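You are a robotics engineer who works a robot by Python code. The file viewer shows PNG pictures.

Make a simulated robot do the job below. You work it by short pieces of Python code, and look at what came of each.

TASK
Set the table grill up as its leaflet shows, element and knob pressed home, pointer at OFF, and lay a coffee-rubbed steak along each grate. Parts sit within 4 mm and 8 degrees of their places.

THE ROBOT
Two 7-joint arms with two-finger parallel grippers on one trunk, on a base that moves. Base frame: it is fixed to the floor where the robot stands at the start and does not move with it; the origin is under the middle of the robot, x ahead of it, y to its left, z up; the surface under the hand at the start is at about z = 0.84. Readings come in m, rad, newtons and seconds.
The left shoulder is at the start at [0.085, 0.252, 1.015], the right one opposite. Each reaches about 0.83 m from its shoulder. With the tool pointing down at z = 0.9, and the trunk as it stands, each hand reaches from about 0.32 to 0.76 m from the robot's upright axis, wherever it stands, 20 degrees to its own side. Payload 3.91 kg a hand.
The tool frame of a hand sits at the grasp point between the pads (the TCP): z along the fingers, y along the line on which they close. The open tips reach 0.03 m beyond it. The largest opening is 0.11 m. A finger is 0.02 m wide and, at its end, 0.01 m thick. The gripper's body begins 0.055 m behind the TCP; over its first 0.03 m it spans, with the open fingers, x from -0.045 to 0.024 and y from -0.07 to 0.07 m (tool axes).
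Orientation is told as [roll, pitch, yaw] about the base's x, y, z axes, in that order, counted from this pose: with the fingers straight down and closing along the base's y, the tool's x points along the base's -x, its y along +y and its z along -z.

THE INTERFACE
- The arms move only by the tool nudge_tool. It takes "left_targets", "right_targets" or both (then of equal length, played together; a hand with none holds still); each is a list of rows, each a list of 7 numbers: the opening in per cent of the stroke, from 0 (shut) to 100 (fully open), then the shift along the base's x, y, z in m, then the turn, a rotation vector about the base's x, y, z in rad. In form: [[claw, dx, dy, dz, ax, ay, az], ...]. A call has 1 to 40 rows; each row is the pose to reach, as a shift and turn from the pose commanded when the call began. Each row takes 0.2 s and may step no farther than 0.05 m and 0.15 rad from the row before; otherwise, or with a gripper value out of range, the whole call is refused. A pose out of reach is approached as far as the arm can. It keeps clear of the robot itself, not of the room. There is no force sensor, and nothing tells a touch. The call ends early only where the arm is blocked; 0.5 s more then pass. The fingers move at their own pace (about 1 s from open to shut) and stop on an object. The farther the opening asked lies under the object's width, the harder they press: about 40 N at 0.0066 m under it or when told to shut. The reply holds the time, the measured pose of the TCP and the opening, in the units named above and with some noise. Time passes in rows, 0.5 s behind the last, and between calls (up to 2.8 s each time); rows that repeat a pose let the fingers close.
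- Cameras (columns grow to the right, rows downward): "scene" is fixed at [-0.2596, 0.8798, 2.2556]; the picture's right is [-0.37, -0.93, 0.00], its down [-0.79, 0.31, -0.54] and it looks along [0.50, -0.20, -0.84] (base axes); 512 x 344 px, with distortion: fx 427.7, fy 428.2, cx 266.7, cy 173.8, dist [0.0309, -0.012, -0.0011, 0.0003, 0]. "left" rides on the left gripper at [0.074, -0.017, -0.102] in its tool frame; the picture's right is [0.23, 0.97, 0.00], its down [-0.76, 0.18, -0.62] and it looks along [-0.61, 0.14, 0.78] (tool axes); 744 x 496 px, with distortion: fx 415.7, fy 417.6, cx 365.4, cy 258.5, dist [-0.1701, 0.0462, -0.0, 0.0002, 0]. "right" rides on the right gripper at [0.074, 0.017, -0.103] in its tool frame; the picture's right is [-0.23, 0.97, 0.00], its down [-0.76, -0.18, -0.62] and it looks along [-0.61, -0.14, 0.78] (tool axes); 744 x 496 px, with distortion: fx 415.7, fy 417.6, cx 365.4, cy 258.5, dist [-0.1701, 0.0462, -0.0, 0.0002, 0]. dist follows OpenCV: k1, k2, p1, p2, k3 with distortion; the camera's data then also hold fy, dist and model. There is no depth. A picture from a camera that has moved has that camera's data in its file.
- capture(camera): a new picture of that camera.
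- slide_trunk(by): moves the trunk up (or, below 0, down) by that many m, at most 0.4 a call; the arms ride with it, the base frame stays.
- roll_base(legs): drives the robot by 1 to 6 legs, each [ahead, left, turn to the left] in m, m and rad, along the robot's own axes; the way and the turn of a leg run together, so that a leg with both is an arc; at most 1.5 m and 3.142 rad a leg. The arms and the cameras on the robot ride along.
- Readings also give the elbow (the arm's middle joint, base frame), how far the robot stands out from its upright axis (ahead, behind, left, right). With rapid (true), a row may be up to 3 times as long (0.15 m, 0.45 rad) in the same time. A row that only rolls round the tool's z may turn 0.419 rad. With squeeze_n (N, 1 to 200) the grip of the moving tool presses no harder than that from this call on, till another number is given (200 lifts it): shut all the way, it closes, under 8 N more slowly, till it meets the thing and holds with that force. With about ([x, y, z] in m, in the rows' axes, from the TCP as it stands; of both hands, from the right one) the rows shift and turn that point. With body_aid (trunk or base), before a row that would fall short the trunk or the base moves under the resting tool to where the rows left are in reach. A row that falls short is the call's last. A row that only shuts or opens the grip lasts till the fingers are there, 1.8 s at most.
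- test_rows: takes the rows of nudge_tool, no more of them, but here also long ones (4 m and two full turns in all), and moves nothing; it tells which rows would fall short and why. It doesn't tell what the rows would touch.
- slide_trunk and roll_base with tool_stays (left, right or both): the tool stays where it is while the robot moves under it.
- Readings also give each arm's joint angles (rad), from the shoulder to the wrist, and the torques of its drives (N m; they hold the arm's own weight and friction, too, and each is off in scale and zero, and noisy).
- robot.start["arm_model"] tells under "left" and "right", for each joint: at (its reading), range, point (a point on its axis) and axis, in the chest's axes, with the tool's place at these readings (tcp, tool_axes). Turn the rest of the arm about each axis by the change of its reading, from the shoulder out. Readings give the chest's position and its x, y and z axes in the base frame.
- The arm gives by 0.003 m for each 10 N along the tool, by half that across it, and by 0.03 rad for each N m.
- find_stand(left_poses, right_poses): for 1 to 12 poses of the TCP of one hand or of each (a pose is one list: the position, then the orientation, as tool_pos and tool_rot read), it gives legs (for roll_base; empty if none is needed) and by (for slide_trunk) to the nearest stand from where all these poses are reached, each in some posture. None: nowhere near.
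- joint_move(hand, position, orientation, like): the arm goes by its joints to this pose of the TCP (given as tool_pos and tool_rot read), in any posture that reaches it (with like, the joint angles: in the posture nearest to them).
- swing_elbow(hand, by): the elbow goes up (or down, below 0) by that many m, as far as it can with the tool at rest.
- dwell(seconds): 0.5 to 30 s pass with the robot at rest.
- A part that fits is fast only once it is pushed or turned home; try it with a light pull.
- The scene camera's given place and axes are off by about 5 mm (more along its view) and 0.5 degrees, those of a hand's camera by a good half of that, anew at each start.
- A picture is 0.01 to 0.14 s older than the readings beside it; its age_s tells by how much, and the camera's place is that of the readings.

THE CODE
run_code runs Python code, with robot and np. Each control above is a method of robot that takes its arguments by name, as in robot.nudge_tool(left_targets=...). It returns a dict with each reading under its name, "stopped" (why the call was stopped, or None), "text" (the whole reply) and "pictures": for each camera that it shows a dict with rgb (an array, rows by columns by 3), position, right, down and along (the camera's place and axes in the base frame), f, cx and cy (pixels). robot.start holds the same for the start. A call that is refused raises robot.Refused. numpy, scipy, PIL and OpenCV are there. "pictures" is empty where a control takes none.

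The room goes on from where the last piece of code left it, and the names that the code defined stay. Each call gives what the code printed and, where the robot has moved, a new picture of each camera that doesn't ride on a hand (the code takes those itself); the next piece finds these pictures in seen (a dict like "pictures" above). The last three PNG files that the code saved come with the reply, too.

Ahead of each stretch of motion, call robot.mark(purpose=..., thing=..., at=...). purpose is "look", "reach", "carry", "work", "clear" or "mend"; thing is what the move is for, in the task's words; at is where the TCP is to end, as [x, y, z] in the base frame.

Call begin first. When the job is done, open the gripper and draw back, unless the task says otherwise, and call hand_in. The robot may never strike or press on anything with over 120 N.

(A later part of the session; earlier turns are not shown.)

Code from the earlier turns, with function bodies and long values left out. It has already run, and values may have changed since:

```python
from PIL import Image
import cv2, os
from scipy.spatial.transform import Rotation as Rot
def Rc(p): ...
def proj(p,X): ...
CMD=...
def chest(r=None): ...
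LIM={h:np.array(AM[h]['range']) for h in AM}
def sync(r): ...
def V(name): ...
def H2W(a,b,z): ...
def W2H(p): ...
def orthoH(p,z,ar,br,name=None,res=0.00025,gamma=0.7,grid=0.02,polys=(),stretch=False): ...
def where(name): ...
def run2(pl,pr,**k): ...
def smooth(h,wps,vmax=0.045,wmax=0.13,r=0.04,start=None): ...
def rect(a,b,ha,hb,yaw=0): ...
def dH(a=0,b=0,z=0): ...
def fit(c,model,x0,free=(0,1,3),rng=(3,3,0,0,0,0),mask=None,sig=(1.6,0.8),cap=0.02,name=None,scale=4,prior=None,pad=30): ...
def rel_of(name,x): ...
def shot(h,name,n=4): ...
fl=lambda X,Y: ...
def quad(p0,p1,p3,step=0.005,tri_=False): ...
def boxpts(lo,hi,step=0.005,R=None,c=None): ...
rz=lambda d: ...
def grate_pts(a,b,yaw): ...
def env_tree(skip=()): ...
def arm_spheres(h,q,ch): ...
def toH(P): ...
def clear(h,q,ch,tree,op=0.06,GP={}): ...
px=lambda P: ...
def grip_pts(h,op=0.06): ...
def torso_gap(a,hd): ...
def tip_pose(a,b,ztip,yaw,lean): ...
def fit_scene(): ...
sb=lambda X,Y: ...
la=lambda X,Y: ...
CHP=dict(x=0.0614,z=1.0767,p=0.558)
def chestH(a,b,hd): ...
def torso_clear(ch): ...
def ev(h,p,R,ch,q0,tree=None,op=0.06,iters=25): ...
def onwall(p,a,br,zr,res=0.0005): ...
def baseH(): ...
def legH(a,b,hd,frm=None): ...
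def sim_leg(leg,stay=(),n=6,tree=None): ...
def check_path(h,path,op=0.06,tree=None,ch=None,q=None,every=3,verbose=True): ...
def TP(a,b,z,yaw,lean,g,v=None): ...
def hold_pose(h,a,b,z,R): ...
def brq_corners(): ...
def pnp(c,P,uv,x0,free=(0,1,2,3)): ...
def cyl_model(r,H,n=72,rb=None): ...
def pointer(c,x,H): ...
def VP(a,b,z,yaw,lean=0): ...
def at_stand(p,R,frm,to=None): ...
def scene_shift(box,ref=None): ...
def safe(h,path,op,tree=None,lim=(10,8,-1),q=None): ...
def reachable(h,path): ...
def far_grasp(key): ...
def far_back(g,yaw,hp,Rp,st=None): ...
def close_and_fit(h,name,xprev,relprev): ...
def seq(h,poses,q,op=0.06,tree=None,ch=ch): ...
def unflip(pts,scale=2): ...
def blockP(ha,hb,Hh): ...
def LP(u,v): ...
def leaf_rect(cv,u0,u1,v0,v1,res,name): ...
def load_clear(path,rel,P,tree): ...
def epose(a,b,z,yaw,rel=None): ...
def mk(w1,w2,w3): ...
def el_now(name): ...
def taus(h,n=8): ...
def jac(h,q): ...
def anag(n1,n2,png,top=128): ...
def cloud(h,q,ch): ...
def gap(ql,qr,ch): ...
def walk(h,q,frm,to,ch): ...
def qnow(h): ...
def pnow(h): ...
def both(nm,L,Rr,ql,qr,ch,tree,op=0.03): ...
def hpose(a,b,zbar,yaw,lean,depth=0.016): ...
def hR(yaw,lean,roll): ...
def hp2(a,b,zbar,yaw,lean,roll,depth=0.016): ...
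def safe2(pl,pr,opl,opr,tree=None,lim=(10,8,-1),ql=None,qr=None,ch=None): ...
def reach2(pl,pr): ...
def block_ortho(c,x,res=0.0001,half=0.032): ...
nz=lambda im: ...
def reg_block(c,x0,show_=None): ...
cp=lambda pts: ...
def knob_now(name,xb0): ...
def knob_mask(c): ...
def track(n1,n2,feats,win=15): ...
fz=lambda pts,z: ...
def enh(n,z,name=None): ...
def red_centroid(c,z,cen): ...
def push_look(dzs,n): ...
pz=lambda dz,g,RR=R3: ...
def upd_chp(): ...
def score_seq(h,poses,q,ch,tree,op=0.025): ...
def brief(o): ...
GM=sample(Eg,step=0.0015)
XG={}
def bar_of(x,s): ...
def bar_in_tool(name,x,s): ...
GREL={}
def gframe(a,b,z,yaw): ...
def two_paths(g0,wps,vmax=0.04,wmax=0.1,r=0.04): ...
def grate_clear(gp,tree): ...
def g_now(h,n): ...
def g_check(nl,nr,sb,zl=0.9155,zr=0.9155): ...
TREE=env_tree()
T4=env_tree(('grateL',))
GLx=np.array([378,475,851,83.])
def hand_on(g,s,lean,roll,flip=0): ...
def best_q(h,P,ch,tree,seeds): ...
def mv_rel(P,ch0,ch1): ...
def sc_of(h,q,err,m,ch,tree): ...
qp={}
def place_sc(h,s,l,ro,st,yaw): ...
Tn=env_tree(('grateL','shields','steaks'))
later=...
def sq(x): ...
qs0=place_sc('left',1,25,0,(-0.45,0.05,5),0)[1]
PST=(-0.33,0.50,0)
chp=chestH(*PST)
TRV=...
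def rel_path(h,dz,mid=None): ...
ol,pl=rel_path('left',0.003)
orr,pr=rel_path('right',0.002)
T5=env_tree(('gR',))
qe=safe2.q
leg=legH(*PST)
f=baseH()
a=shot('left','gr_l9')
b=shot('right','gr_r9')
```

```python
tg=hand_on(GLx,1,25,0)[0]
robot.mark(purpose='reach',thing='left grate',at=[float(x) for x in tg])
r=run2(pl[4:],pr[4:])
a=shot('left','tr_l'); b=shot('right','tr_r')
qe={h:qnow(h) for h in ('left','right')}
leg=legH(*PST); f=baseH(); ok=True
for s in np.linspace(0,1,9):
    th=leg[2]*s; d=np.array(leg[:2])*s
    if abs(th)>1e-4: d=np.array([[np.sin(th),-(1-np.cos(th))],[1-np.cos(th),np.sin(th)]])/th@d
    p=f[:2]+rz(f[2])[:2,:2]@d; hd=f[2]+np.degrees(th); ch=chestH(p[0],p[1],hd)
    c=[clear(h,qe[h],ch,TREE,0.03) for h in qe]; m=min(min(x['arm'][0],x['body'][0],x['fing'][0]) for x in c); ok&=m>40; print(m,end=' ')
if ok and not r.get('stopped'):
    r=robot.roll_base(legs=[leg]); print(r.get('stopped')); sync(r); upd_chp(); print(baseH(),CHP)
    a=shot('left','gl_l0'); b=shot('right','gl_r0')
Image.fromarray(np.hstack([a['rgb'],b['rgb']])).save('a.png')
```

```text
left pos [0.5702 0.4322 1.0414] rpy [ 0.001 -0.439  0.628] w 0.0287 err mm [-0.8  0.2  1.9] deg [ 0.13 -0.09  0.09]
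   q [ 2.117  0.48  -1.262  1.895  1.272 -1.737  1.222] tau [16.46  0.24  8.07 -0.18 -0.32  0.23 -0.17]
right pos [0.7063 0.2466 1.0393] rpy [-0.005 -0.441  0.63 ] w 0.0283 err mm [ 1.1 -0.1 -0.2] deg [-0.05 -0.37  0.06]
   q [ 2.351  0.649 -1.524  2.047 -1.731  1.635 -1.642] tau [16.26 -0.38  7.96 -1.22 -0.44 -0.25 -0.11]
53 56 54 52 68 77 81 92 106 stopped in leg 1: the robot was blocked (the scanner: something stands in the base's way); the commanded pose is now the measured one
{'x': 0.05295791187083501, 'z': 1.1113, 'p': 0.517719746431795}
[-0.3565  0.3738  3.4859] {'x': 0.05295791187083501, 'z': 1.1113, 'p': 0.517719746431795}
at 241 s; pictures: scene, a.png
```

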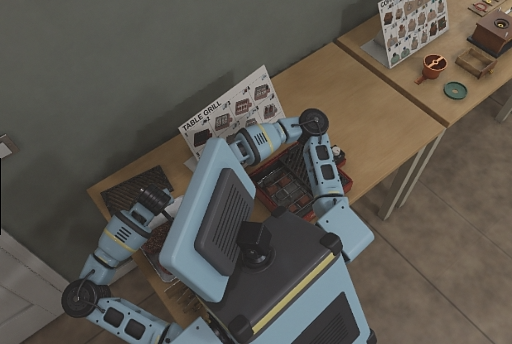

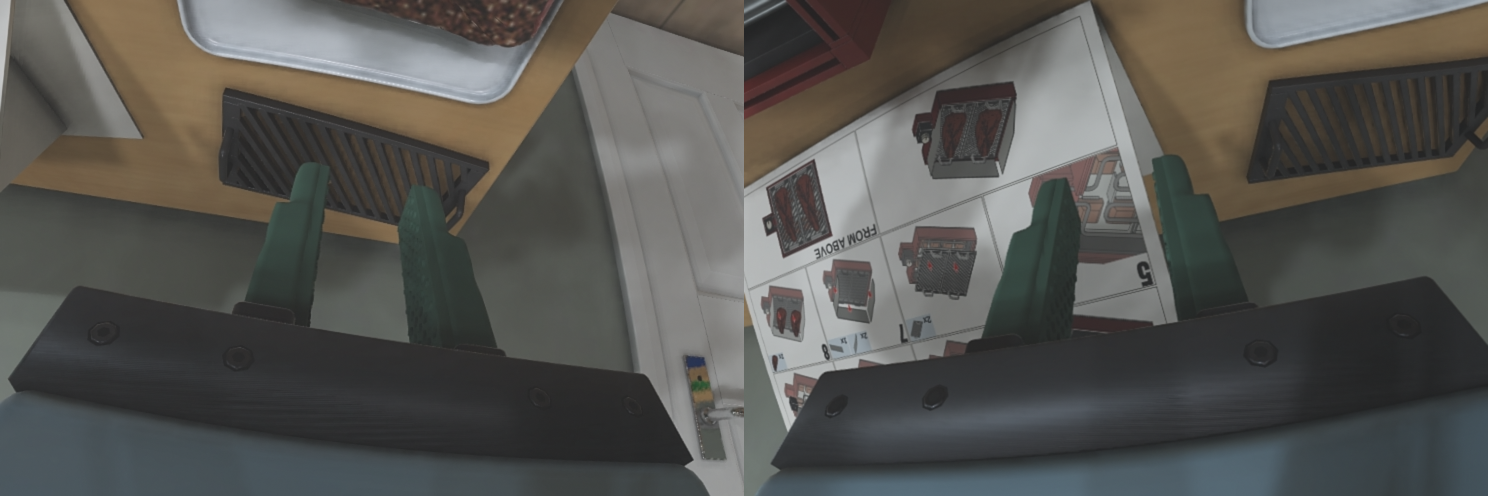

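```python
print(r['text'][:1500])
for n in ('gl_l0','gl_r0'):
    XG[n]=fit(V(n),GM,[378,475,851,83],free=(0,1,3),rng=(9,9,0,3,0,0),name='b.png' if n=='gl_l0' else 'c.png',scale=3); print(n,np.round(XG[n],1),fit.score)
ch=chest()
for h,s in (('left',1),('right',-1)):
    for l in (20,25,30,35):
        print(h,l,[brief(score_seq(h,[hand_on(GLx,s,l,ro)],qnow(h),ch,T4)[0]) for ro in (-10,0,10)])
```

```text
t: 241.4
left_tool_pos: [0.4658, 0.9929, 1.0393]
left_tool_rot: [0.001, -0.439, 0.251]
left_gripper_width: 0.0287
left_joint angles: [2.117, 0.482, -1.264, 1.899, 1.271, -1.735, 1.218]
left_joint torques: [16.2, 0.01, 7.86, -0.43, -0.25, 0.13, -0.15]
left_elbow: [0.2211, 1.2158, 1.1182]
right_tool_pos: [0.5256, 0.7727, 1.0382]
right_tool_rot: [-0.003, -0.441, 0.253]
right_gripper_width: 0.0283
right_joint angles: [2.351, 0.649, -1.524, 2.046, -1.73, 1.637, -1.639]
right_joint torques: [16.38, -0.24, 8.3, -1.0, -0.51, -0.33, -0.13]
right_elbow: [0.4841, 0.4494, 1.1748]
trunk travel left (down, up): [-0.366, 0.149]
robot x, y, heading: [0.0066, 0.7258, 0.375]
stands out: [0.55, 0.302, 0.449, 0.492]
chest position: [0.0569, 0.7426, 1.1113]
chest axes: [[0.809, 0.3172, -0.4949], [-0.3651, 0.931, 0.0], [0.4608, 0.1807, 0.8689]]
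stopped in leg 1: the robot was blocked (the scanner: something stands in the base's way); the commanded pose is now the measured one
gl_l0 [379.2 478.  851.   82.    0.    0. ] 0.8535418436750651
gl_r0 [379.2 479.4 851.   82.    0.    0. ] 0.8203849769477431
left 20 ['e0 q1 0.17 q3 0.68..0.68 m0.34 A96 B63 F107 S257', 'e0 q1 0.21 q3 0.66..0.66 m0.38 A97 B69 F110 S264', 'e0 q1 0.23 q3 0.61..0.61 m0.40 A95 B72 F112 S271']
left 25 ['e0 q1 0.25 q3 0.86..0.86 m0.42 A101 B52 F102 S264', 'e0 q1 0.29 q3 0.84..0.84 m0.46 A102 B57 F106 S272', 'e0 q1 0.32 q3 0.81..0.81 m0.49 A101 B61 F108 S280']
left 30 ['e0 q1 0.32 q3 0.99..0.99 m0.49 A104 B41 F97 S269', 'e0 q1 0.36 q3 0.98..0.98 m0.53 A107 B46 F101 S278', 'e0 q1 0.39 q3 0.95..0.95 m0.56 A107 B49 F104 S286']
left 35 ['e0 q1 0.37 q3 1.10..1.10 m0.54 A93 B30 F91 S274', 'e0 q1 0.41 q3 1.09..1.09 m0.58 A97 B35 F95 S282', 'e0 q1 0.44 q3 1.06..1.06 m0.61 A100 B38 F98 S291']
right 20 ['e8 q1 -0.15 q3 0.49..0.49 m0.02 A39 B62 F58 S224', 'e0 q1 0.01 q3 0.75..0.75 m0.18 A23 B53 F65 S232', 'e0 q1 0.13 q3 0.91..0.91 m0.30 A17 B38 F65 S242']
right 25 ['e0 q1 -0.07 q3 0.71..0.71 m0.10 A43 B52 F65 S226', 'e0 q1 0.06 q3 0.89..0.89 m0.23 A28 B53 F65 S233', 'e0 q1 0.17 q3 1.02..1.02 m0.34 A24 B38 F65 S242']
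right 30 ['e0 q1 -0.02 q3 0.85..0.85 m0.15 A45 B41 F64 S227', 'e0 q1 0.09 q3 1.00..1.00 m0.26 A33 B44 F65 S232', 'e0 q1 0.20 q3 1.11..1.11 m0.37 A30 B39 F65 S241']
right 35 ['e0 q1 0.02 q3 0.96..0.96 m0.19 A48 B30 F64 S226', 'e0 q1 0.12 q3 1.09..1.09 m0.29 A38 B33 F65 S231', 'e0 q1 0.22 q3 1.19..1.19 m0.39 A35 B32 F66 S239']
at 241 s; pictures: b.png, c.png
```

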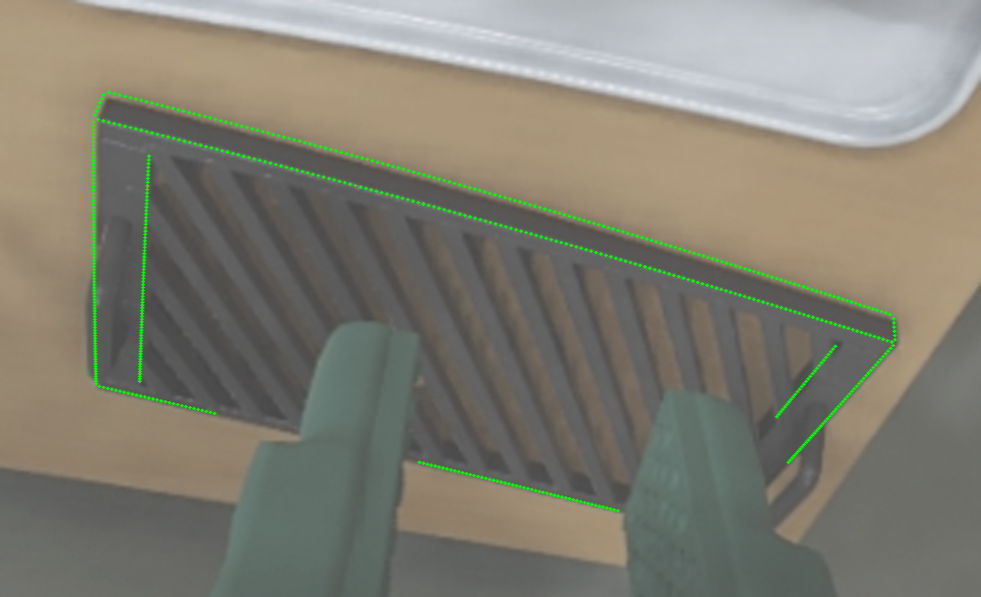

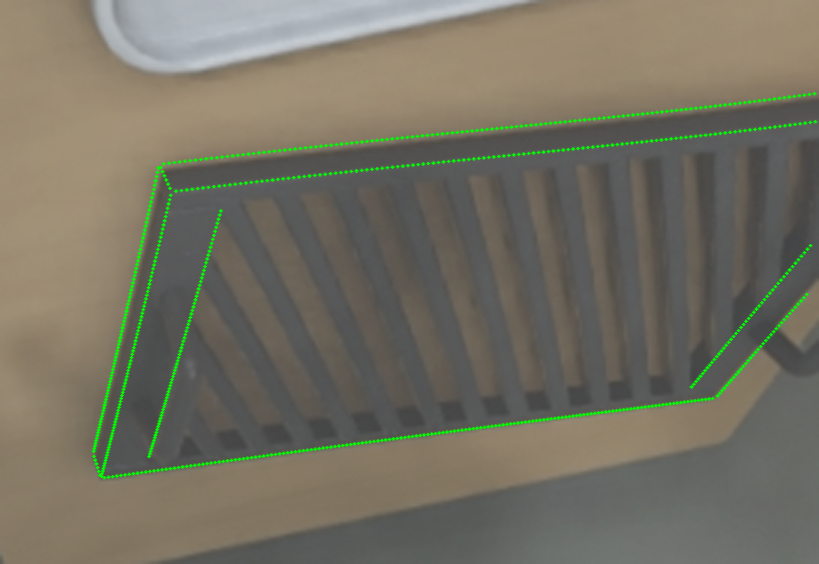

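```python
GLx=np.array([379.2,478.7,851,82.0])
def line(p,q,n=40): return np.array([H2W(*(np.array(p)*(1-s)+np.array(q)*s)) for s in np.linspace(0,1,n)])
LF=np.vstack([line((0.187,0.254,0.844),(0.233,-0.167,0.844)),line((0.187,0.254,0.844),(0.340,0.272,1.106)),line((0.340,0.272,1.106),(0.387,-0.150,1.106))])
def draw(c,W,name,scale=1):
    im=cv2.resize(c['rgb'],None,fx=scale,fy=scale,interpolation=cv2.INTER_CUBIC).copy(); cc=(W-c['position'])@Rc(c).T; ok=(cc[:,2]>0)&((cc[:,0]**2+cc[:,1]**2)<cc[:,2]**2*2.0)
    for u in proj(c,W[ok]): cv2.circle(im,tuple(np.round((u+0.5)*scale-0.5).astype(int).tolist()),1,(0,255,0),-1)
    if name: Image.fromarray(im).save(name)
    return im
Image.fromarray(np.hstack([draw(V('gl_l0'),LF,None),draw(V('gl_r0'),LF,None)])).save('a.png')
HP={'left':(1,25,0),'right':(-1,27,-4)}
def appr(h,back=0.05):
    s,l,ro=HP[h]; p,R=hand_on(GLx,s,l,ro); return p-R[:,2]*back,R
pL,RL=appr('left'); pR,RR=appr('right')
pl=smooth('left',[(pL-RL[:,2]*0.05,RL,26),(pL,RL,26,0.025)])
pr=smooth('right',[(H2W(0.2,0.37,1.035),RR,26),(pR-RR[:,2]*0.05,RR,26),(pR,RR,26,0.025)])
def retime(path,n,start):
    P=[start]+list(path); out=[]
    for s in np.linspace(0,len(path),n+1)[1:]:
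        i=min(int(s),len(path)-1); f=s-i
        out.append((P[i][0]*(1-f)+P[i+1][0]*f,Rot.from_rotvec(Rot.from_matrix(P[i+1][1]@P[i][1].T).as_rotvec()*f).as_matrix()@P[i][1],P[i+1][2]))
    return out
cur=lambda h:(CMD[h]['p'],CMD[h]['R'],CMD[h]['g'])
n=max(len(pl),len(pr)); pl=retime(pl,n,cur('left')); pr=retime(pr,n,cur('right')); print(n)
safe2(pl,pr,0.03,0.03); print(reach2(pl,pr))
```

```text
8
safe gap 69
   left {'arm': (126, 'shields', 7), 'body': (103, 'steaks', 7), 'fing': (28, 'grateL', 7), 'self': 174, 'm': 0.4, 'err': 0}
   right {'arm': (67, 'leaflet', 7), 'body': (60, 'leaflet', 5), 'fing': (28, 'grateL', 7), 'self': 143, 'm': 0.22, 'err': 0}
True
at 241 s; pictures: scene, a.png
```

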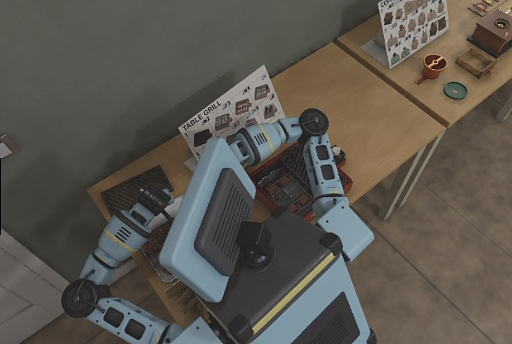

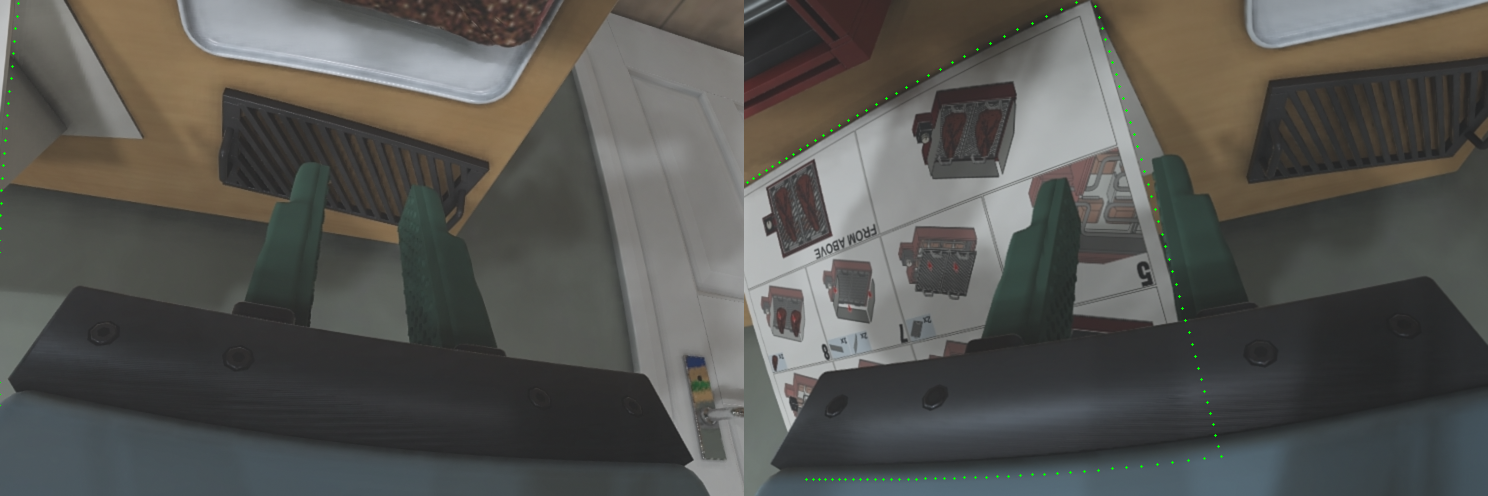

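```python
robot.mark(purpose='reach',thing='left grate',at=[float(x) for x in hand_on(GLx,*HP['left'])[0]])
r=run2(pl,pr)
a=shot('left','gl_l1'); b=shot('right','gl_r1')
Image.fromarray(np.hstack([a['rgb'],b['rgb']])).save('a.png')
for n,s in (('gl_l1',1),('gl_r1',-1)):
    XG[n]=fit(V(n),GM,GLx,free=(0,1,2,3),rng=(4,4,0,1.5,0,0),name='b.png' if n=='gl_l1' else 'c.png',scale=2); print(n,np.round(XG[n],1),round(fit.score,2),'bar in tool',np.round(bar_in_tool(n,XG[n],s)*1000,1)); where(n)
```

```text
left pos [0.6285 1.1607 0.9362] rpy [ 0.    -0.437  0.172] w 0.0287 err mm [1.9 0.  1.4] deg [ 0.01 -0.04 -0.15]
   q [ 1.965  0.37  -1.285  1.     1.173 -1.307  0.408] tau [20.71  0.16  6.57  2.02 -0.11  0.4  -0.08]
right pos [0.6643 0.94   0.9346] rpy [-0.077 -0.465  0.216] w 0.0283 err mm [0.7 1.  0.9] deg [0.01 0.29 0.37]
   q [ 2.142  0.049 -1.679  0.997 -1.927  1.384 -1.965] tau [22.57  1.01  6.7   0.13 -0.61 -0.47 -0.08]
gl_l1 [379.6 482.4 853.3  82.2   0.    0. ] 0.83 bar in tool [ 2.4  2.7 67.2]
gl_l1 tool(cam) H [368.7 596.9 939.1] rpy [ -0.05 -25.12  -8.19] minus reading [-0.6  1.6  2.9] minus cmd [1.2 1.  4.3]
gl_r1 [381.9 479.3 849.2  81.4   0.    0. ] 0.77 bar in tool [ 0.9 -1.1 68.4]
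gl_r1 tool(cam) H [335.8 375.6 934.5] rpy [ -4.57 -26.71  -5.54] minus reading [ 0.6  1.3 -0.1] minus cmd [1.6 2.  0.8]
at 243 s; pictures: scene, a.png, b.png, c.png
```

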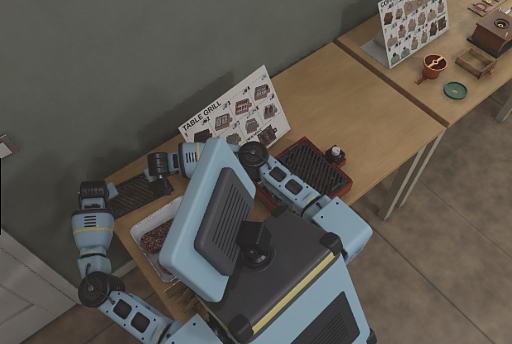

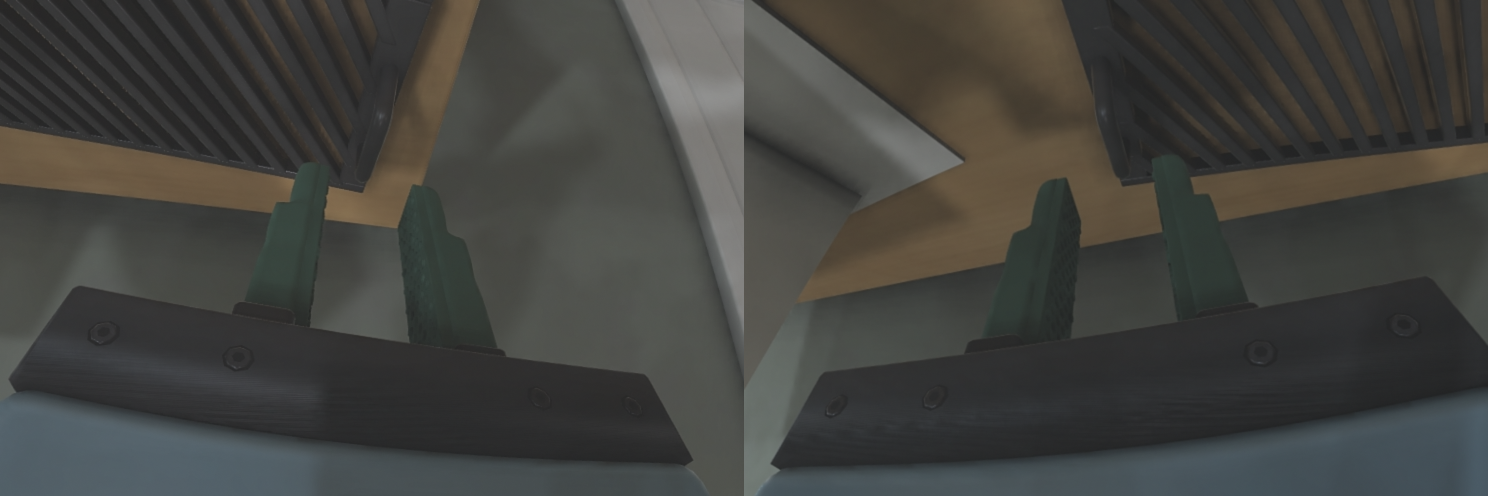

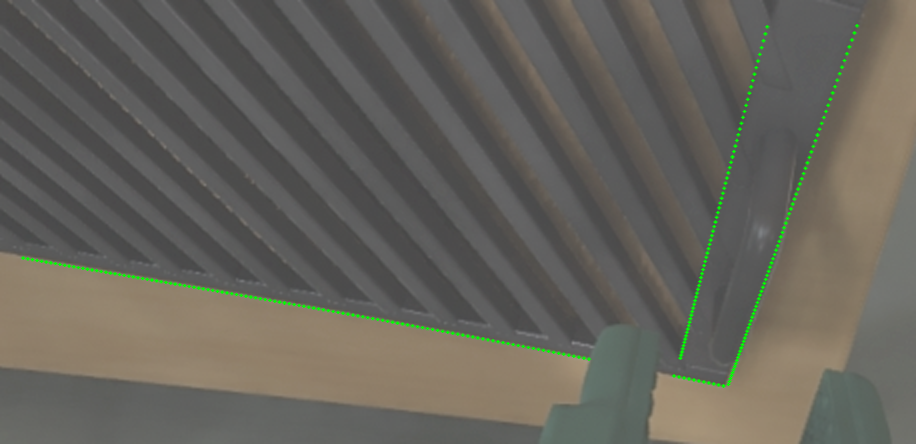

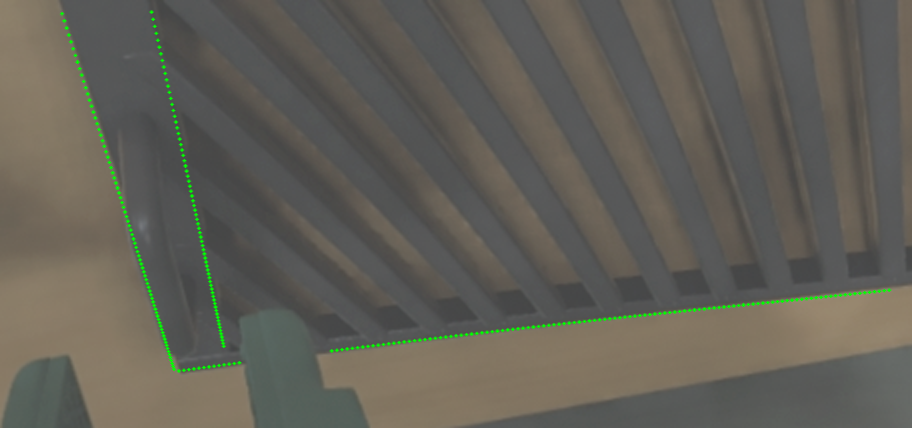

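```python
P={}
for h,n,s in (('left','gl_l1',1),('right','gl_r1',-1)):
    d=bar_in_tool(n,XG[n],s)-np.array([0,0,0.016]); P[h]=CMD[h]['p']+CMD[h]['R']@d
pl=smooth('left',[(P['left'],None,26,0.015)]); pr=smooth('right',[(P['right'],None,26,0.015)])
if safe2(pl,pr,0.03,0.03,tree=T4) and reach2(pl,pr):
    r=run2(pl,pr)
    a=shot('left','gl_l2'); b=shot('right','gl_r2')
    Image.fromarray(np.hstack([a['rgb'],b['rgb']])).save('a.png')
    for n,m,s in (('gl_l2','gl_l1',1),('gl_r2','gl_r1',-1)):
        XG[n]=fit(V(n),GM,XG[m],free=(0,1,2,3),rng=(2,2,0,0,0,0),name='b.png' if s>0 else 'c.png',scale=2); print(n,np.round(XG[n],1),round(fit.score,2),'bar in tool',np.round(bar_in_tool(n,XG[n],s)*1000,1)); where(n)
```

```text
safe gap 108
   left {'arm': (95, 'shields', 3), 'body': (56, 'steaks', 3), 'fing': (106, 'steaks', 2), 'self': 274, 'm': 0.46, 'err': 0}
   right {'arm': (36, 'leaflet', 3), 'body': (49, 'steaks', 3), 'fing': (64, 'leaflet', 3), 'self': 222, 'm': 0.18, 'err': 0}
left pos [0.6445 1.1686 0.8866] rpy [ 0.    -0.437  0.174] w 0.0287 err mm [-0.8  1.9 -0.8] deg [ 0.01 -0.04 -0.03]
   q [ 1.904  0.291 -1.281  0.824  1.15  -1.206  0.321] tau [21.48  0.6   6.42  2.7  -0.03  0.4  -0.08]
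right pos [0.6876 0.939  0.886 ] rpy [-0.078 -0.466  0.213] w 0.0283 err mm [ 0.6  0.3 -0.7] deg [-0.03  0.23  0.18]
   q [ 2.059  0.009 -1.707  0.845 -1.953  1.281 -2.035] tau [22.87 -0.33  5.81  0.55 -0.56 -0.49 -0.05]
gl_l2 [379.3 480.7 852.8  81.8   0.    0. ] 0.67 bar in tool [-2.1 -1.5 16.1]
gl_l2 tool(cam) H [387.2 596.7 890.5] rpy [ -0.1  -25.01  -8.17] minus reading [ 0.2 -1.2  3.9] minus cmd [0.1 0.9 3.1]
gl_r2 [382.9 479.2 849.8  81.7   0.    0. ] 0.69 bar in tool [-1.   2.9 15. ]
gl_r2 tool(cam) H [358.5 365.1 886.9] rpy [ -4.55 -26.78  -5.68] minus reading [ 1.5 -1.1  0.9] minus cmd [ 2.2 -1.   0.1]
at 245 s; pictures: scene, a.png, b.png, c.png
```

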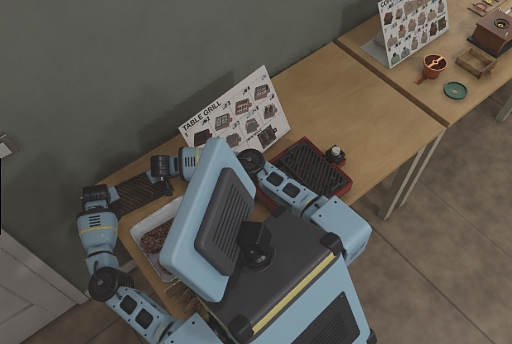

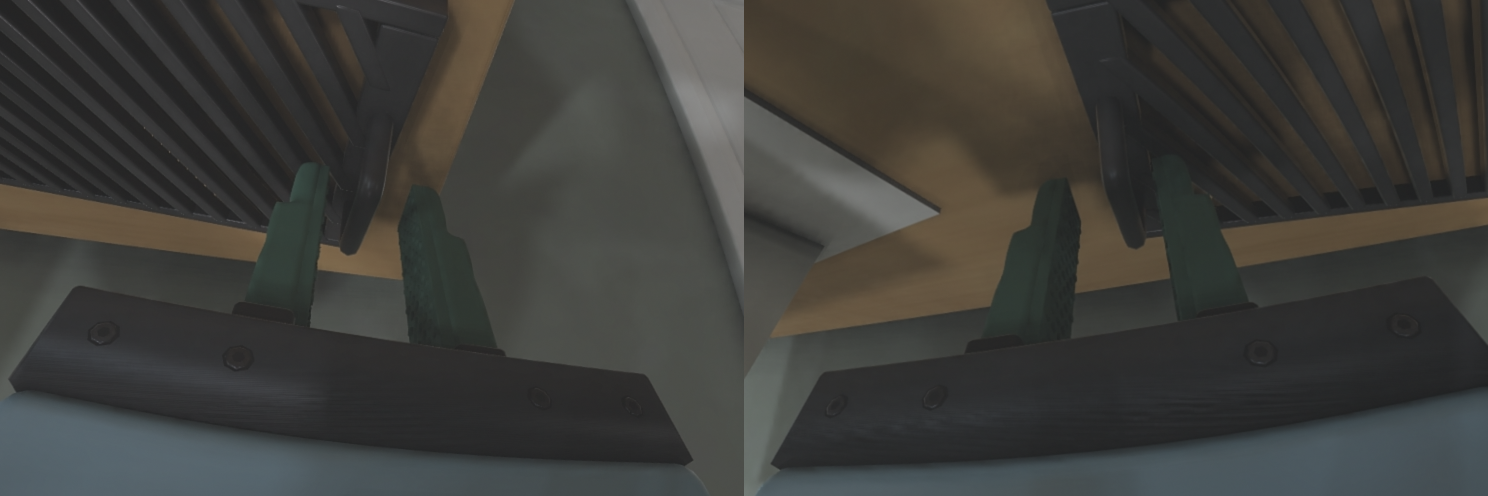

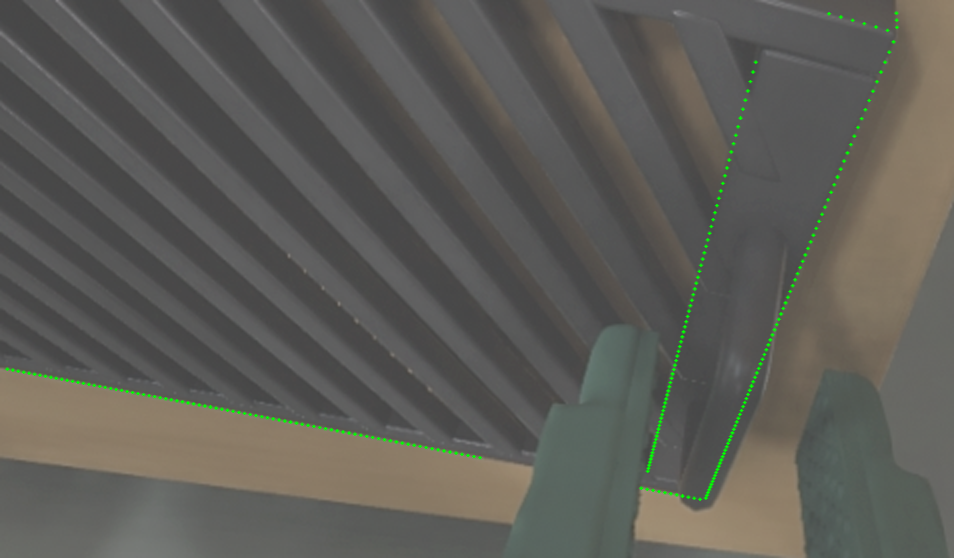

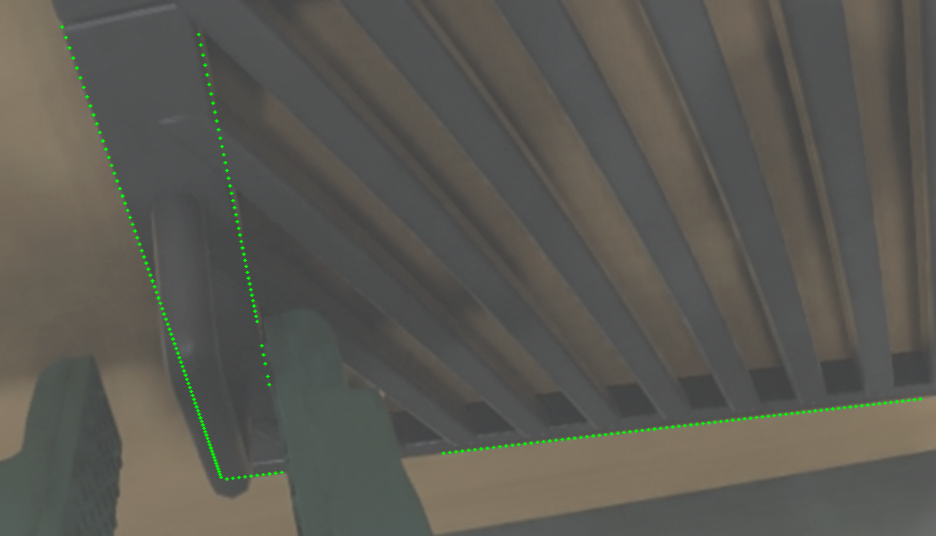

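```python
pl=[(CMD['left']['p']+CMD['left']['R']@np.array([0,-0.001,0]),CMD['left']['R'],0)]*5
pr=[(CMD['right']['p']+CMD['right']['R']@np.array([0,0.0025,0]),CMD['right']['R'],0)]*5
r=run2(pl,pr,squeeze_n=200)
a=shot('left','gl_l3'); b=shot('right','gl_r3')
Image.fromarray(np.hstack([a['rgb'],b['rgb']])).save('a.png')
for h,n,m,s in (('left','gl_l3','gl_l2',1),('right','gl_r3','gl_r2',-1)):
    XG[n]=fit(V(n),GM,XG[m],free=(0,1,2,3),rng=(2,2,0,0,0,0)); print(n,np.round(XG[n],1),round(fit.score,2),'bar in tool',np.round(bar_in_tool(n,XG[n],s)*1000,1)); where(n); GREL[h]=rel_of(n,XG[n])
for h,s in (('left',1),('right',-1)): qp[h,HP[h][1],HP[h][2]]=qnow(h)
later2=[('rack3',VP(-0.122,0.485,0.925,-90,-22)),('up3',VP(-0.122,0.485,1.04,-90,-22)),('shR',VP(0.0,-0.141,1.02,0,-22)),('shR2',VP(0.0,-0.141,1.0,0,-22)),('shB',VP(0.13,0,1.02,-90,15))]+later[5:]
for st in [(-0.48,0.1,0),(-0.48,0.05,0),(-0.5,0.08,-8),(-0.48,0.1,-5),(-0.46,0.15,-5),(-0.46,0.2,-10),(-0.45,0.1,-3)]:
    a=[place_sc(h,*HP[h],st,0) for h in ('left','right')]; ch=a[0][2]
    o=[score_seq('left',[P],qs0,ch,Tn)[0][0] for n,P in later2]
    print(st,[round(x[0]) for x in a],'gap',gap(a[0][1],a[1][1],ch),' '.join('%s:%d'%(n,sq(x)) for (n,_),x in zip(later2,o)))
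```

```text
left pos [0.6462 1.1656 0.8872] rpy [-0.002 -0.437  0.172] w 0.0076 err mm [ 0.7 -0.1 -0.2] deg [-0.1  -0.06 -0.19]
   q [ 1.904  0.288 -1.281  0.824  1.15  -1.206  0.325] tau [22.41  1.72  6.14  1.4  -0.48  0.28 -0.16]
right pos [0.6863 0.942  0.8865] rpy [-0.077 -0.465  0.207] w 0.0074 err mm [-0.2  0.9 -0.1] deg [ 0.01  0.29 -0.14]
   q [ 2.058 -0.005 -1.705  0.827 -1.951  1.285 -2.035] tau [23.71  2.31  5.59 -0.98 -0.94 -0.3  -0.21]
gl_l3 [378.4 480.7 853.7  81.9   0.    0. ] 0.79 bar in tool [-2.   0.7 16.4]
gl_l3 tool(cam) H [385.9 594.6 891.8] rpy [ -0.2  -25.01  -8.17] minus reading [-1.8  0.2  4.6] minus cmd [-1.1 -0.2  4.4]
gl_r3 [381.2 479.6 849.2  81.6   0.    0. ] 0.78 bar in tool [-1.  -1.  15.9]
gl_r3 tool(cam) H [356.7 369.5 886.8] rpy [ -4.41 -26.68  -5.99] minus reading [0.  0.  0.3] minus cmd [0.1 0.9 0.3]
(-0.48, 0.1, 0) [54, 32] gap 55 rack3:99 up3:-108 shR:-352 shR2:-347 shB:-138 shL:98 st2:79 st1:99 upR:-184 plR:-174 plL:55
(-0.48, 0.05, 0) [60, 11] gap 52 rack3:99 up3:-128 shR:-280 shR2:-280 shB:28 shL:99 st2:69 st1:99 upR:6 plR:9 plL:84
(-0.5, 0.08, -8) [59, -108] gap 58 rack3:99 up3:-166 shR:-222 shR2:-219 shB:52 shL:99 st2:84 st1:99 upR:23 plR:27 plL:99
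(-0.48, 0.1, -5) [60, 18] gap 63 rack3:99 up3:-141 shR:-284 shR2:-283 shB:29 shL:99 st2:93 st1:99 upR:-114 plR:1 plL:78
(-0.46, 0.15, -5) [60, 39] gap 72 rack3:-120 up3:-115 shR:-334 shR2:-361 shB:2 shL:96 st2:99 st1:99 upR:-202 plR:-193 plL:49
(-0.46, 0.2, -10) [60, 46] gap 80 rack3:-148 up3:-115 shR:-511 shR2:-434 shB:-117 shL:90 st2:99 st1:99 upR:-235 plR:-223 plL:42
(-0.45, 0.1, -3) [59, 23] gap 70 rack3:-112 up3:-141 shR:-317 shR2:-319 shB:31 shL:99 st2:99 st1:99 upR:-129 plR:-121 plL:70
at 246 s; pictures: scene, a.png
```

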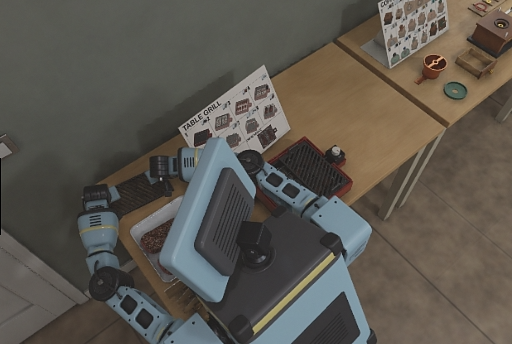

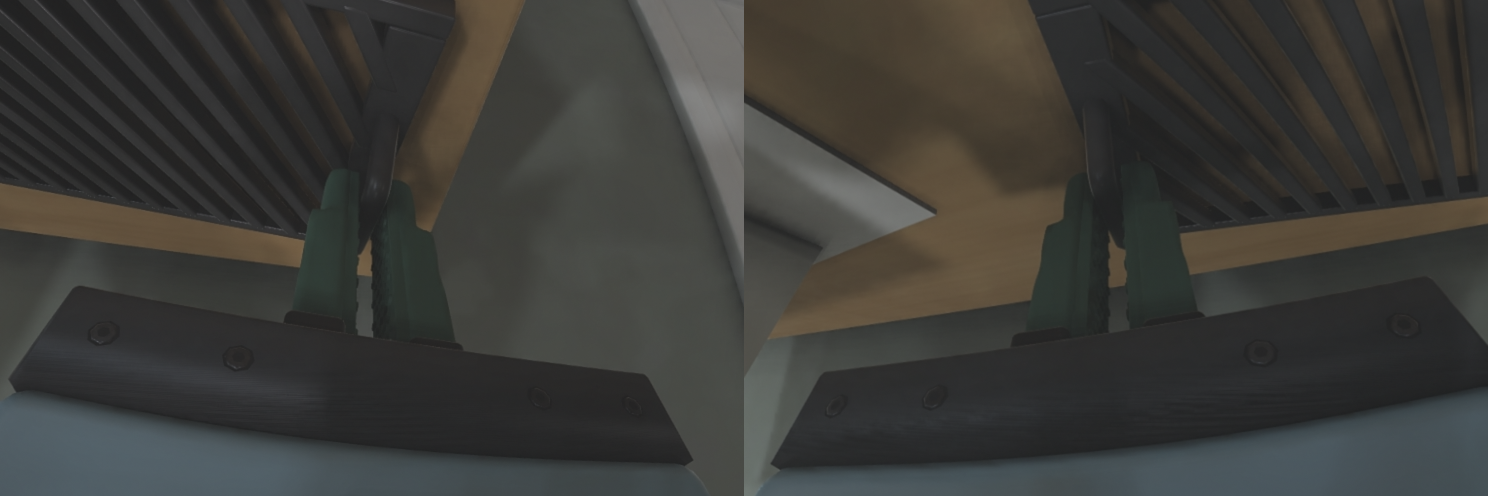

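```python
QST=(-0.46,0.18,-8); f=baseH()
def g_rel(g,frm,to):
    d=rz(to[2]-frm[2])[:2,:2]@(np.array(g[:2])/1000-np.array(frm[:2]))+np.array(to[:2]); return [d[0]*1000,d[1]*1000,g[2],g[3]+to[2]-frm[2]]
gc=g_rel([0,67,985,0],QST,f); print(np.round(gc))
g0=[379.8,480.2,851,81.8]
pl,pr,gp=two_paths(g0,[[376,482,890,81.8,0.02],[290,490,975,72],gc],r=0.05); print(len(pl))
T4=env_tree(('grateL',))
safe2(pl,pr,0.008,0.008,tree=T4); print(grate_clear(gp,T4)); print(reach2(pl,pr))
qe=safe2.q; leg=legH(*QST); print(leg)
for s in np.linspace(0,1,7):
    th=leg[2]*s; d=np.array(leg[:2])*s
    if abs(th)>1e-4: d=np.array([[np.sin(th),-(1-np.cos(th))],[1-np.cos(th),np.sin(th)]])/th@d
    p=f[:2]+rz(f[2])[:2,:2]@d; hd=f[2]+np.degrees(th); ch=chestH(p[0],p[1],hd); g=g_rel(gc,f,(p[0],p[1],hd))
    print(np.round(p,3),round(hd),torso_clear(ch),grate_clear([gframe(*g)+(0,)],T4),[ (lambda c:(c['arm'],c['body'],c['fing']))(clear(h,qe[h],ch,T4,0.01)) for h in qe])
```

```text
[117. 355. 985.  11.]
16
safe gap 80
   left {'arm': (101, 'shields', 0), 'body': (75, 'steaks', 0), 'fing': (108, 'leaflet', 15), 'self': 223, 'm': 0.42, 'err': 0}
   right {'arm': (45, 'leaflet', 0), 'body': (58, 'leaflet', 2), 'fing': (63, 'shields', 15), 'self': 84, 'm': 0.18, 'err': 0}
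[(37, 'st'), (32, 'st'), (31, 'st'), (58, 'st'), (79, 'st'), (79, 'le'), (66, 'le'), (61, 'le'), (68, 'le'), (81, 'le'), (90, 'le'), (91, 'sh'), (76, 'sh'), (63, 'sh'), (53, 'sh'), (46, 'sh')]
True
[-0.09592854577913418, -0.19810502327302795, -0.20046707480056705]
[-0.357  0.374] 3 (130, 130) [(46, 'sh')] [((134, 'shields'), (123, 'leaflet'), (112, 'steaks')), ((144, 'housing'), (121, 'shields'), (60, 'shields'))]
[-0.371  0.34 ] 2 (145, 148) [(27, 'le')] [((128, 'shields'), (80, 'leaflet'), (68, 'leaflet')), ((159, 'housing'), (120, 'shields'), (76, 'shields'))]
[-0.387  0.307] 0 (157, 164) [(47, 'le')] [((124, 'shields'), (65, 'leaflet'), (52, 'leaflet')), ((171, 'shields'), (119, 'shields'), (109, 'shields'))]
[-0.403  0.274] -2 (167, 174) [(58, 'ho')] [((122, 'shields'), (73, 'leaflet'), (67, 'leaflet')), ((181, 'shields'), (120, 'shields'), (89, 'housing'))]
[-0.421  0.242] -4 (178, 185) [(58, 'ho')] [((119, 'shields'), (89, 'leaflet'), (78, 'housing')), ((198, 'shields'), (132, 'shields'), (71, 'housing'))]
[-0.44   0.211] -6 (190, 196) [(58, 'ho')] [((117, 'shields'), (111, 'leaflet'), (71, 'housing')), ((193, 'housing'), (138, 'housing'), (71, 'housing'))]
[-0.46  0.18] -8 (204, 209) [(51, 'gR')] [((115, 'shields'), (134, 'leaflet'), (71, 'housing')), ((189, 'housing'), (137, 'housing'), (71, 'housing'))]
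at 246 s; pictures: scene
```

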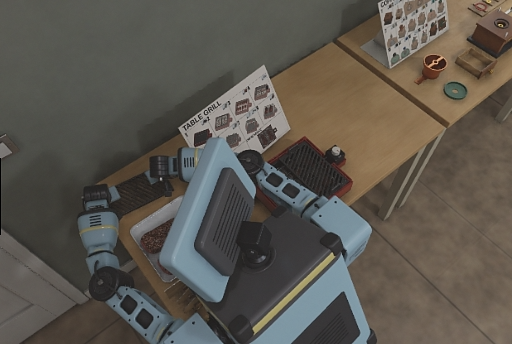

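```python
gc=g_rel([-18,70,998,0],QST,f)
pl,pr,gp=two_paths(g0,[[376,482,890,81.8,0.02],[290,490,980,72],gc],r=0.05)
ok=safe2(pl,pr,0.008,0.008,tree=T4) and reach2(pl,pr)
if ok:
    robot.mark(purpose='carry',thing='left grate',at=[float(x) for x in hand_on([0,67.1,915,0],*HP['left'])[0]])
    r=run2(pl,pr)
    a=shot('left','gl_l4'); b=shot('right','gl_r4')
    Image.fromarray(np.hstack([a['rgb'],b['rgb']])).save('a.png')
    for h,n,s in (('left','gl_l4',1),('right','gl_r4',-1)):
        x=g_now(h,n); XG[n]=fit(V(n),GM,x,free=(0,1,2,3,4),rng=(2,2,0,0,0,0)); print(n,np.round(x,1),np.round(XG[n],1),round(fit.score,2))
```

```text
safe gap 85
   left {'arm': (101, 'shields', 0), 'body': (75, 'steaks', 0), 'fing': (112, 'steaks', 3), 'self': 219, 'm': 0.45, 'err': 0}
   right {'arm': (45, 'leaflet', 0), 'body': (58, 'leaflet', 2), 'fing': (70, 'shields', 15), 'self': 67, 'm': 0.18, 'err': 0}
left pos [0.5394 0.9121 1.0333] rpy [-0.007 -0.433 -1.053] w 0.0076 err mm [-1.2  0.1 -1.1] deg [-0.01  0.41 -0.19]
   q [ 2.047  0.25  -1.183  1.395  1.593 -1.518 -0.29 ] tau [21.02  1.79  9.75 -1.11 -1.1   1.11 -0.08]
right pos [0.3428 0.7969 1.0331] rpy [-0.078 -0.463 -1.02 ] w 0.0074 err mm [-0.2 -0.7 -0.5] deg [ 0.35  0.2  -0.15]
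   q [ 2.63   0.136 -1.73   1.972 -1.025  1.772 -0.005] tau [14.69  2.99  7.96 -0.61  1.72  0.51 -0.1 ]
gl_l4 [ 97.4 355.6 997.9  11.5   0.1   0.1] [ 97.3 354.4 997.6  11.4  -0.2   0.1] 0.85
gl_r4 [ 98.4 352.4 996.5  11.1   0.1  -0. ] [ 97.6 354.2 996.   11.4  -0.2  -0. ] 0.83
at 250 s; pictures: scene, a.png
```

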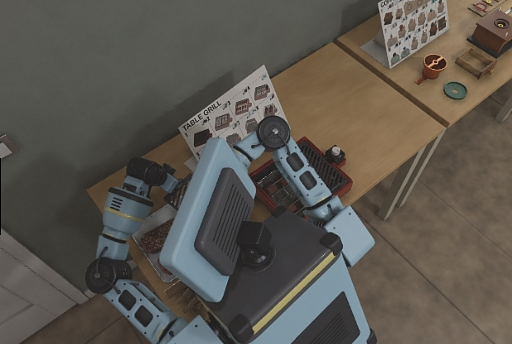

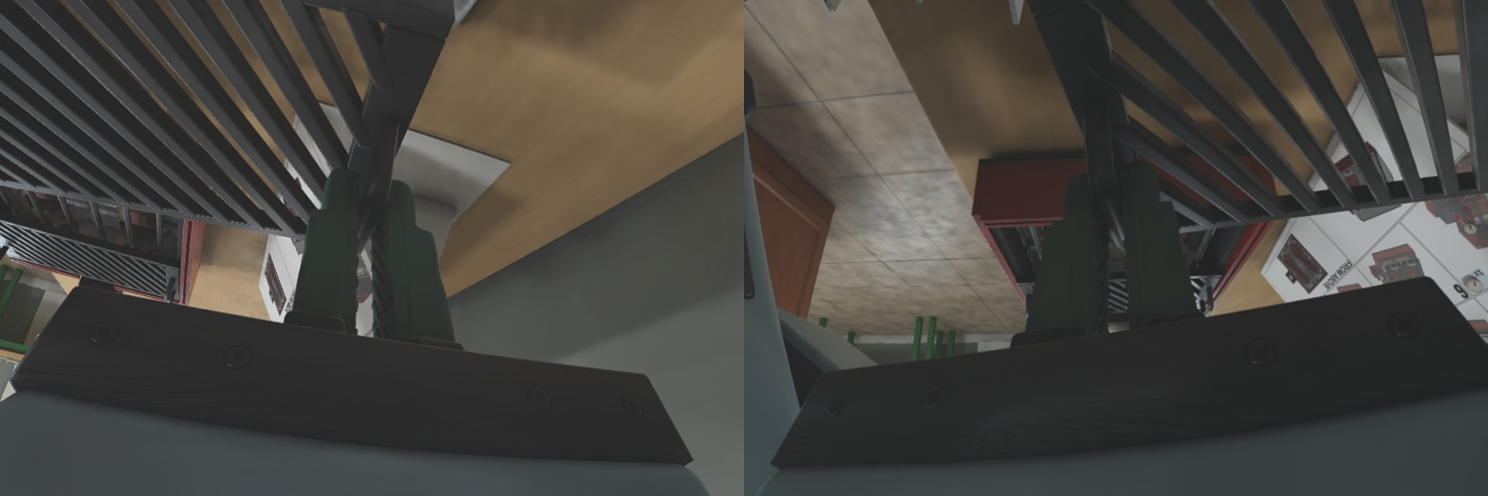

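```python
r=robot.roll_base(legs=[legH(*QST)]); print(r.get('stopped')); sync(r); upd_chp(); print(baseH())
a=shot('left','gl_l5'); b=shot('right','gl_r5')
Image.fromarray(np.hstack([a['rgb'],b['rgb']])).save('a.png')
for h,n,s in (('left','gl_l5',1),('right','gl_r5',-1)):
    x=g_now(h,n); XG[n]=fit(V(n),GM,x,free=(0,1,2,3,4),rng=(2,2,0,0,0,0)); print(n,np.round(x,1),np.round(XG[n],1),round(fit.score,2))
```

```text
None
{'x': 0.05317908665866088, 'z': 1.1121, 'p': 0.5178348316323792}
[-0.4603  0.1729 -8.2597]
gl_l5 [-17.7  68.7 998.7  -0.2  -0.1   0.2] [-17.6  68.2 997.9  -0.3  -1.1   0.2] 0.91
gl_r5 [-17.7  64.1 998.2  -0.7  -0.2  -0.1] [-17.3  67.2 998.7  -0.2   0.1  -0.1] 0.85
at 252 s; pictures: scene, a.png
```

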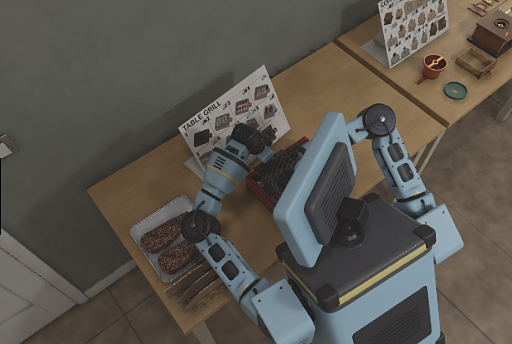

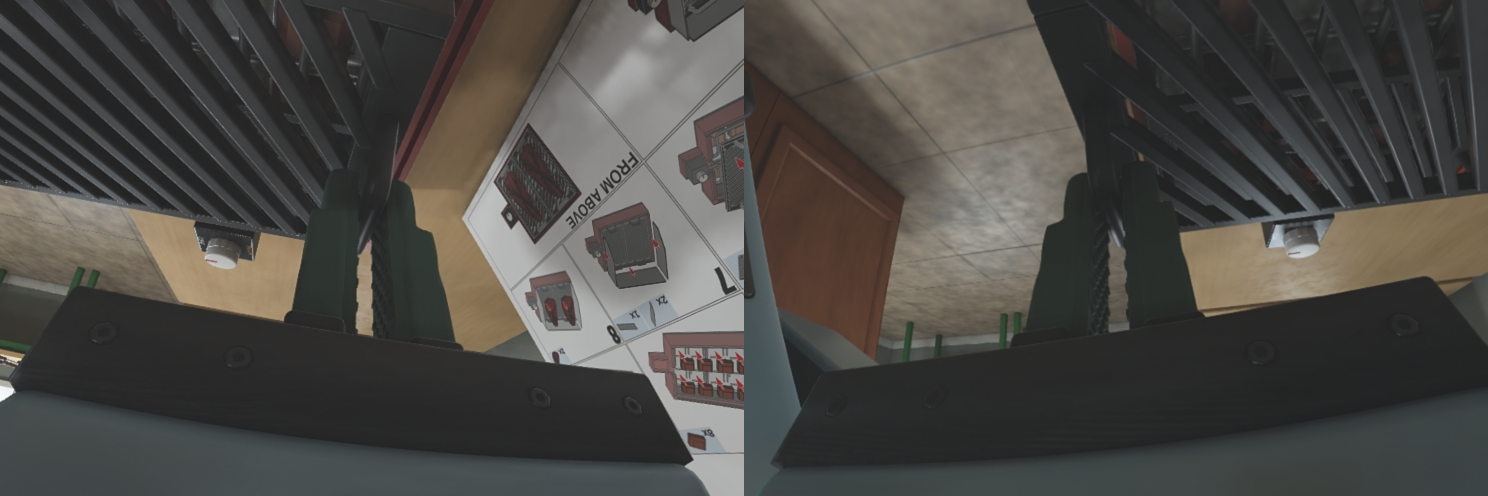

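```python
g0=[-17.5,67.7,998.3,-0.25]
pl,pr,gp=two_paths(g0,[[0,67.5,955,0,0.03],[0,67.5,932,0,0.012]],r=0.02)
T6=env_tree(('grateL','housing'))
if safe2(pl,pr,0.008,0.008,tree=T6) and reach2(pl,pr):
    r=run2(pl,pr)
    a=shot('left','gl_l6'); b=shot('right','gl_r6')
    Image.fromarray(np.hstack([a['rgb'],b['rgb']])).save('b.png')
    for h,n,m in (('left','gl_l6','gl_l5'),('right','gl_r6','gl_r5')):
        GREL[h]=rel_of(m,XG[m]) if False else GREL[h]
        x=g_now(h,n); XG[n]=fit(V(n),GM,x,free=(0,1,2,3,4),rng=(2,2,0,0,0,0)); print(n,np.round(x,1),np.round(XG[n],1),round(fit.score,2))
    def g_check2(nl,nr,zl=0.9155,zr=0.9155,br=(-0.02,0.15)):
        ims=[]
        for n,ar,z in ((nl,(0.095,0.145),zl),(nr,(-0.145,-0.095),zr)):
            x=XG[n]; ims.append(orthoH(V(n),z,ar,br,None,res=0.00012,grid=0.01,gamma=0.55,polys=[rect(x[0]/1000,x[1]/1000,0.121,0.0649,x[3])]))
        Image.fromarray(np.vstack(ims)).save('a.png')
    g_check2('gl_l6','gl_r6')
```

```text
safe gap 81
   left {'arm': (80, 'shields', 3), 'body': (111, 'leaflet', 3), 'fing': (64, 'gR', 3), 'self': 227, 'm': 0.43, 'err': 0}
   right {'arm': (183, 'gR', 3), 'body': (130, 'tabs', 3), 'fing': (61, 'gR', 3), 'self': 75, 'm': 0.27, 'err': 0}
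left pos [0.5445 0.5883 0.9633] rpy [-0.014 -0.438 -1.253] w 0.0076 err mm [-0.   0.1 -3.8] deg [-0.13  0.39 -0.1 ]
   q [ 1.932  0.253 -1.216  1.361  1.518 -1.435 -0.361] tau [20.95  1.06  9.17  1.48 -0.46  0.79 -0.25]
right pos [0.3291 0.5144 0.9676] rpy [-0.08  -0.466 -1.222] w 0.0074 err mm [-0.9 -0.6  0.4] deg [-0.12  0.17 -0.24]
   q [ 2.512  0.106 -1.833  1.965 -1.168  1.695  0.005] tau [16.17  3.19  8.4  -0.77  0.78  0.65  0.06]
gl_l6 [ -1.9  67.2 929.3  -0.1  -0.    0.5] [ -2.2  65.7 929.3   0.5  -0.6   0.5] 0.75
gl_r6 [  0.4  65.1 931.6  -0.4  -0.1   0.1] [  0.3  66.7 931.8  -0.    0.6   0.1] 0.63
at 253 s; pictures: scene, b.png, a.png
```

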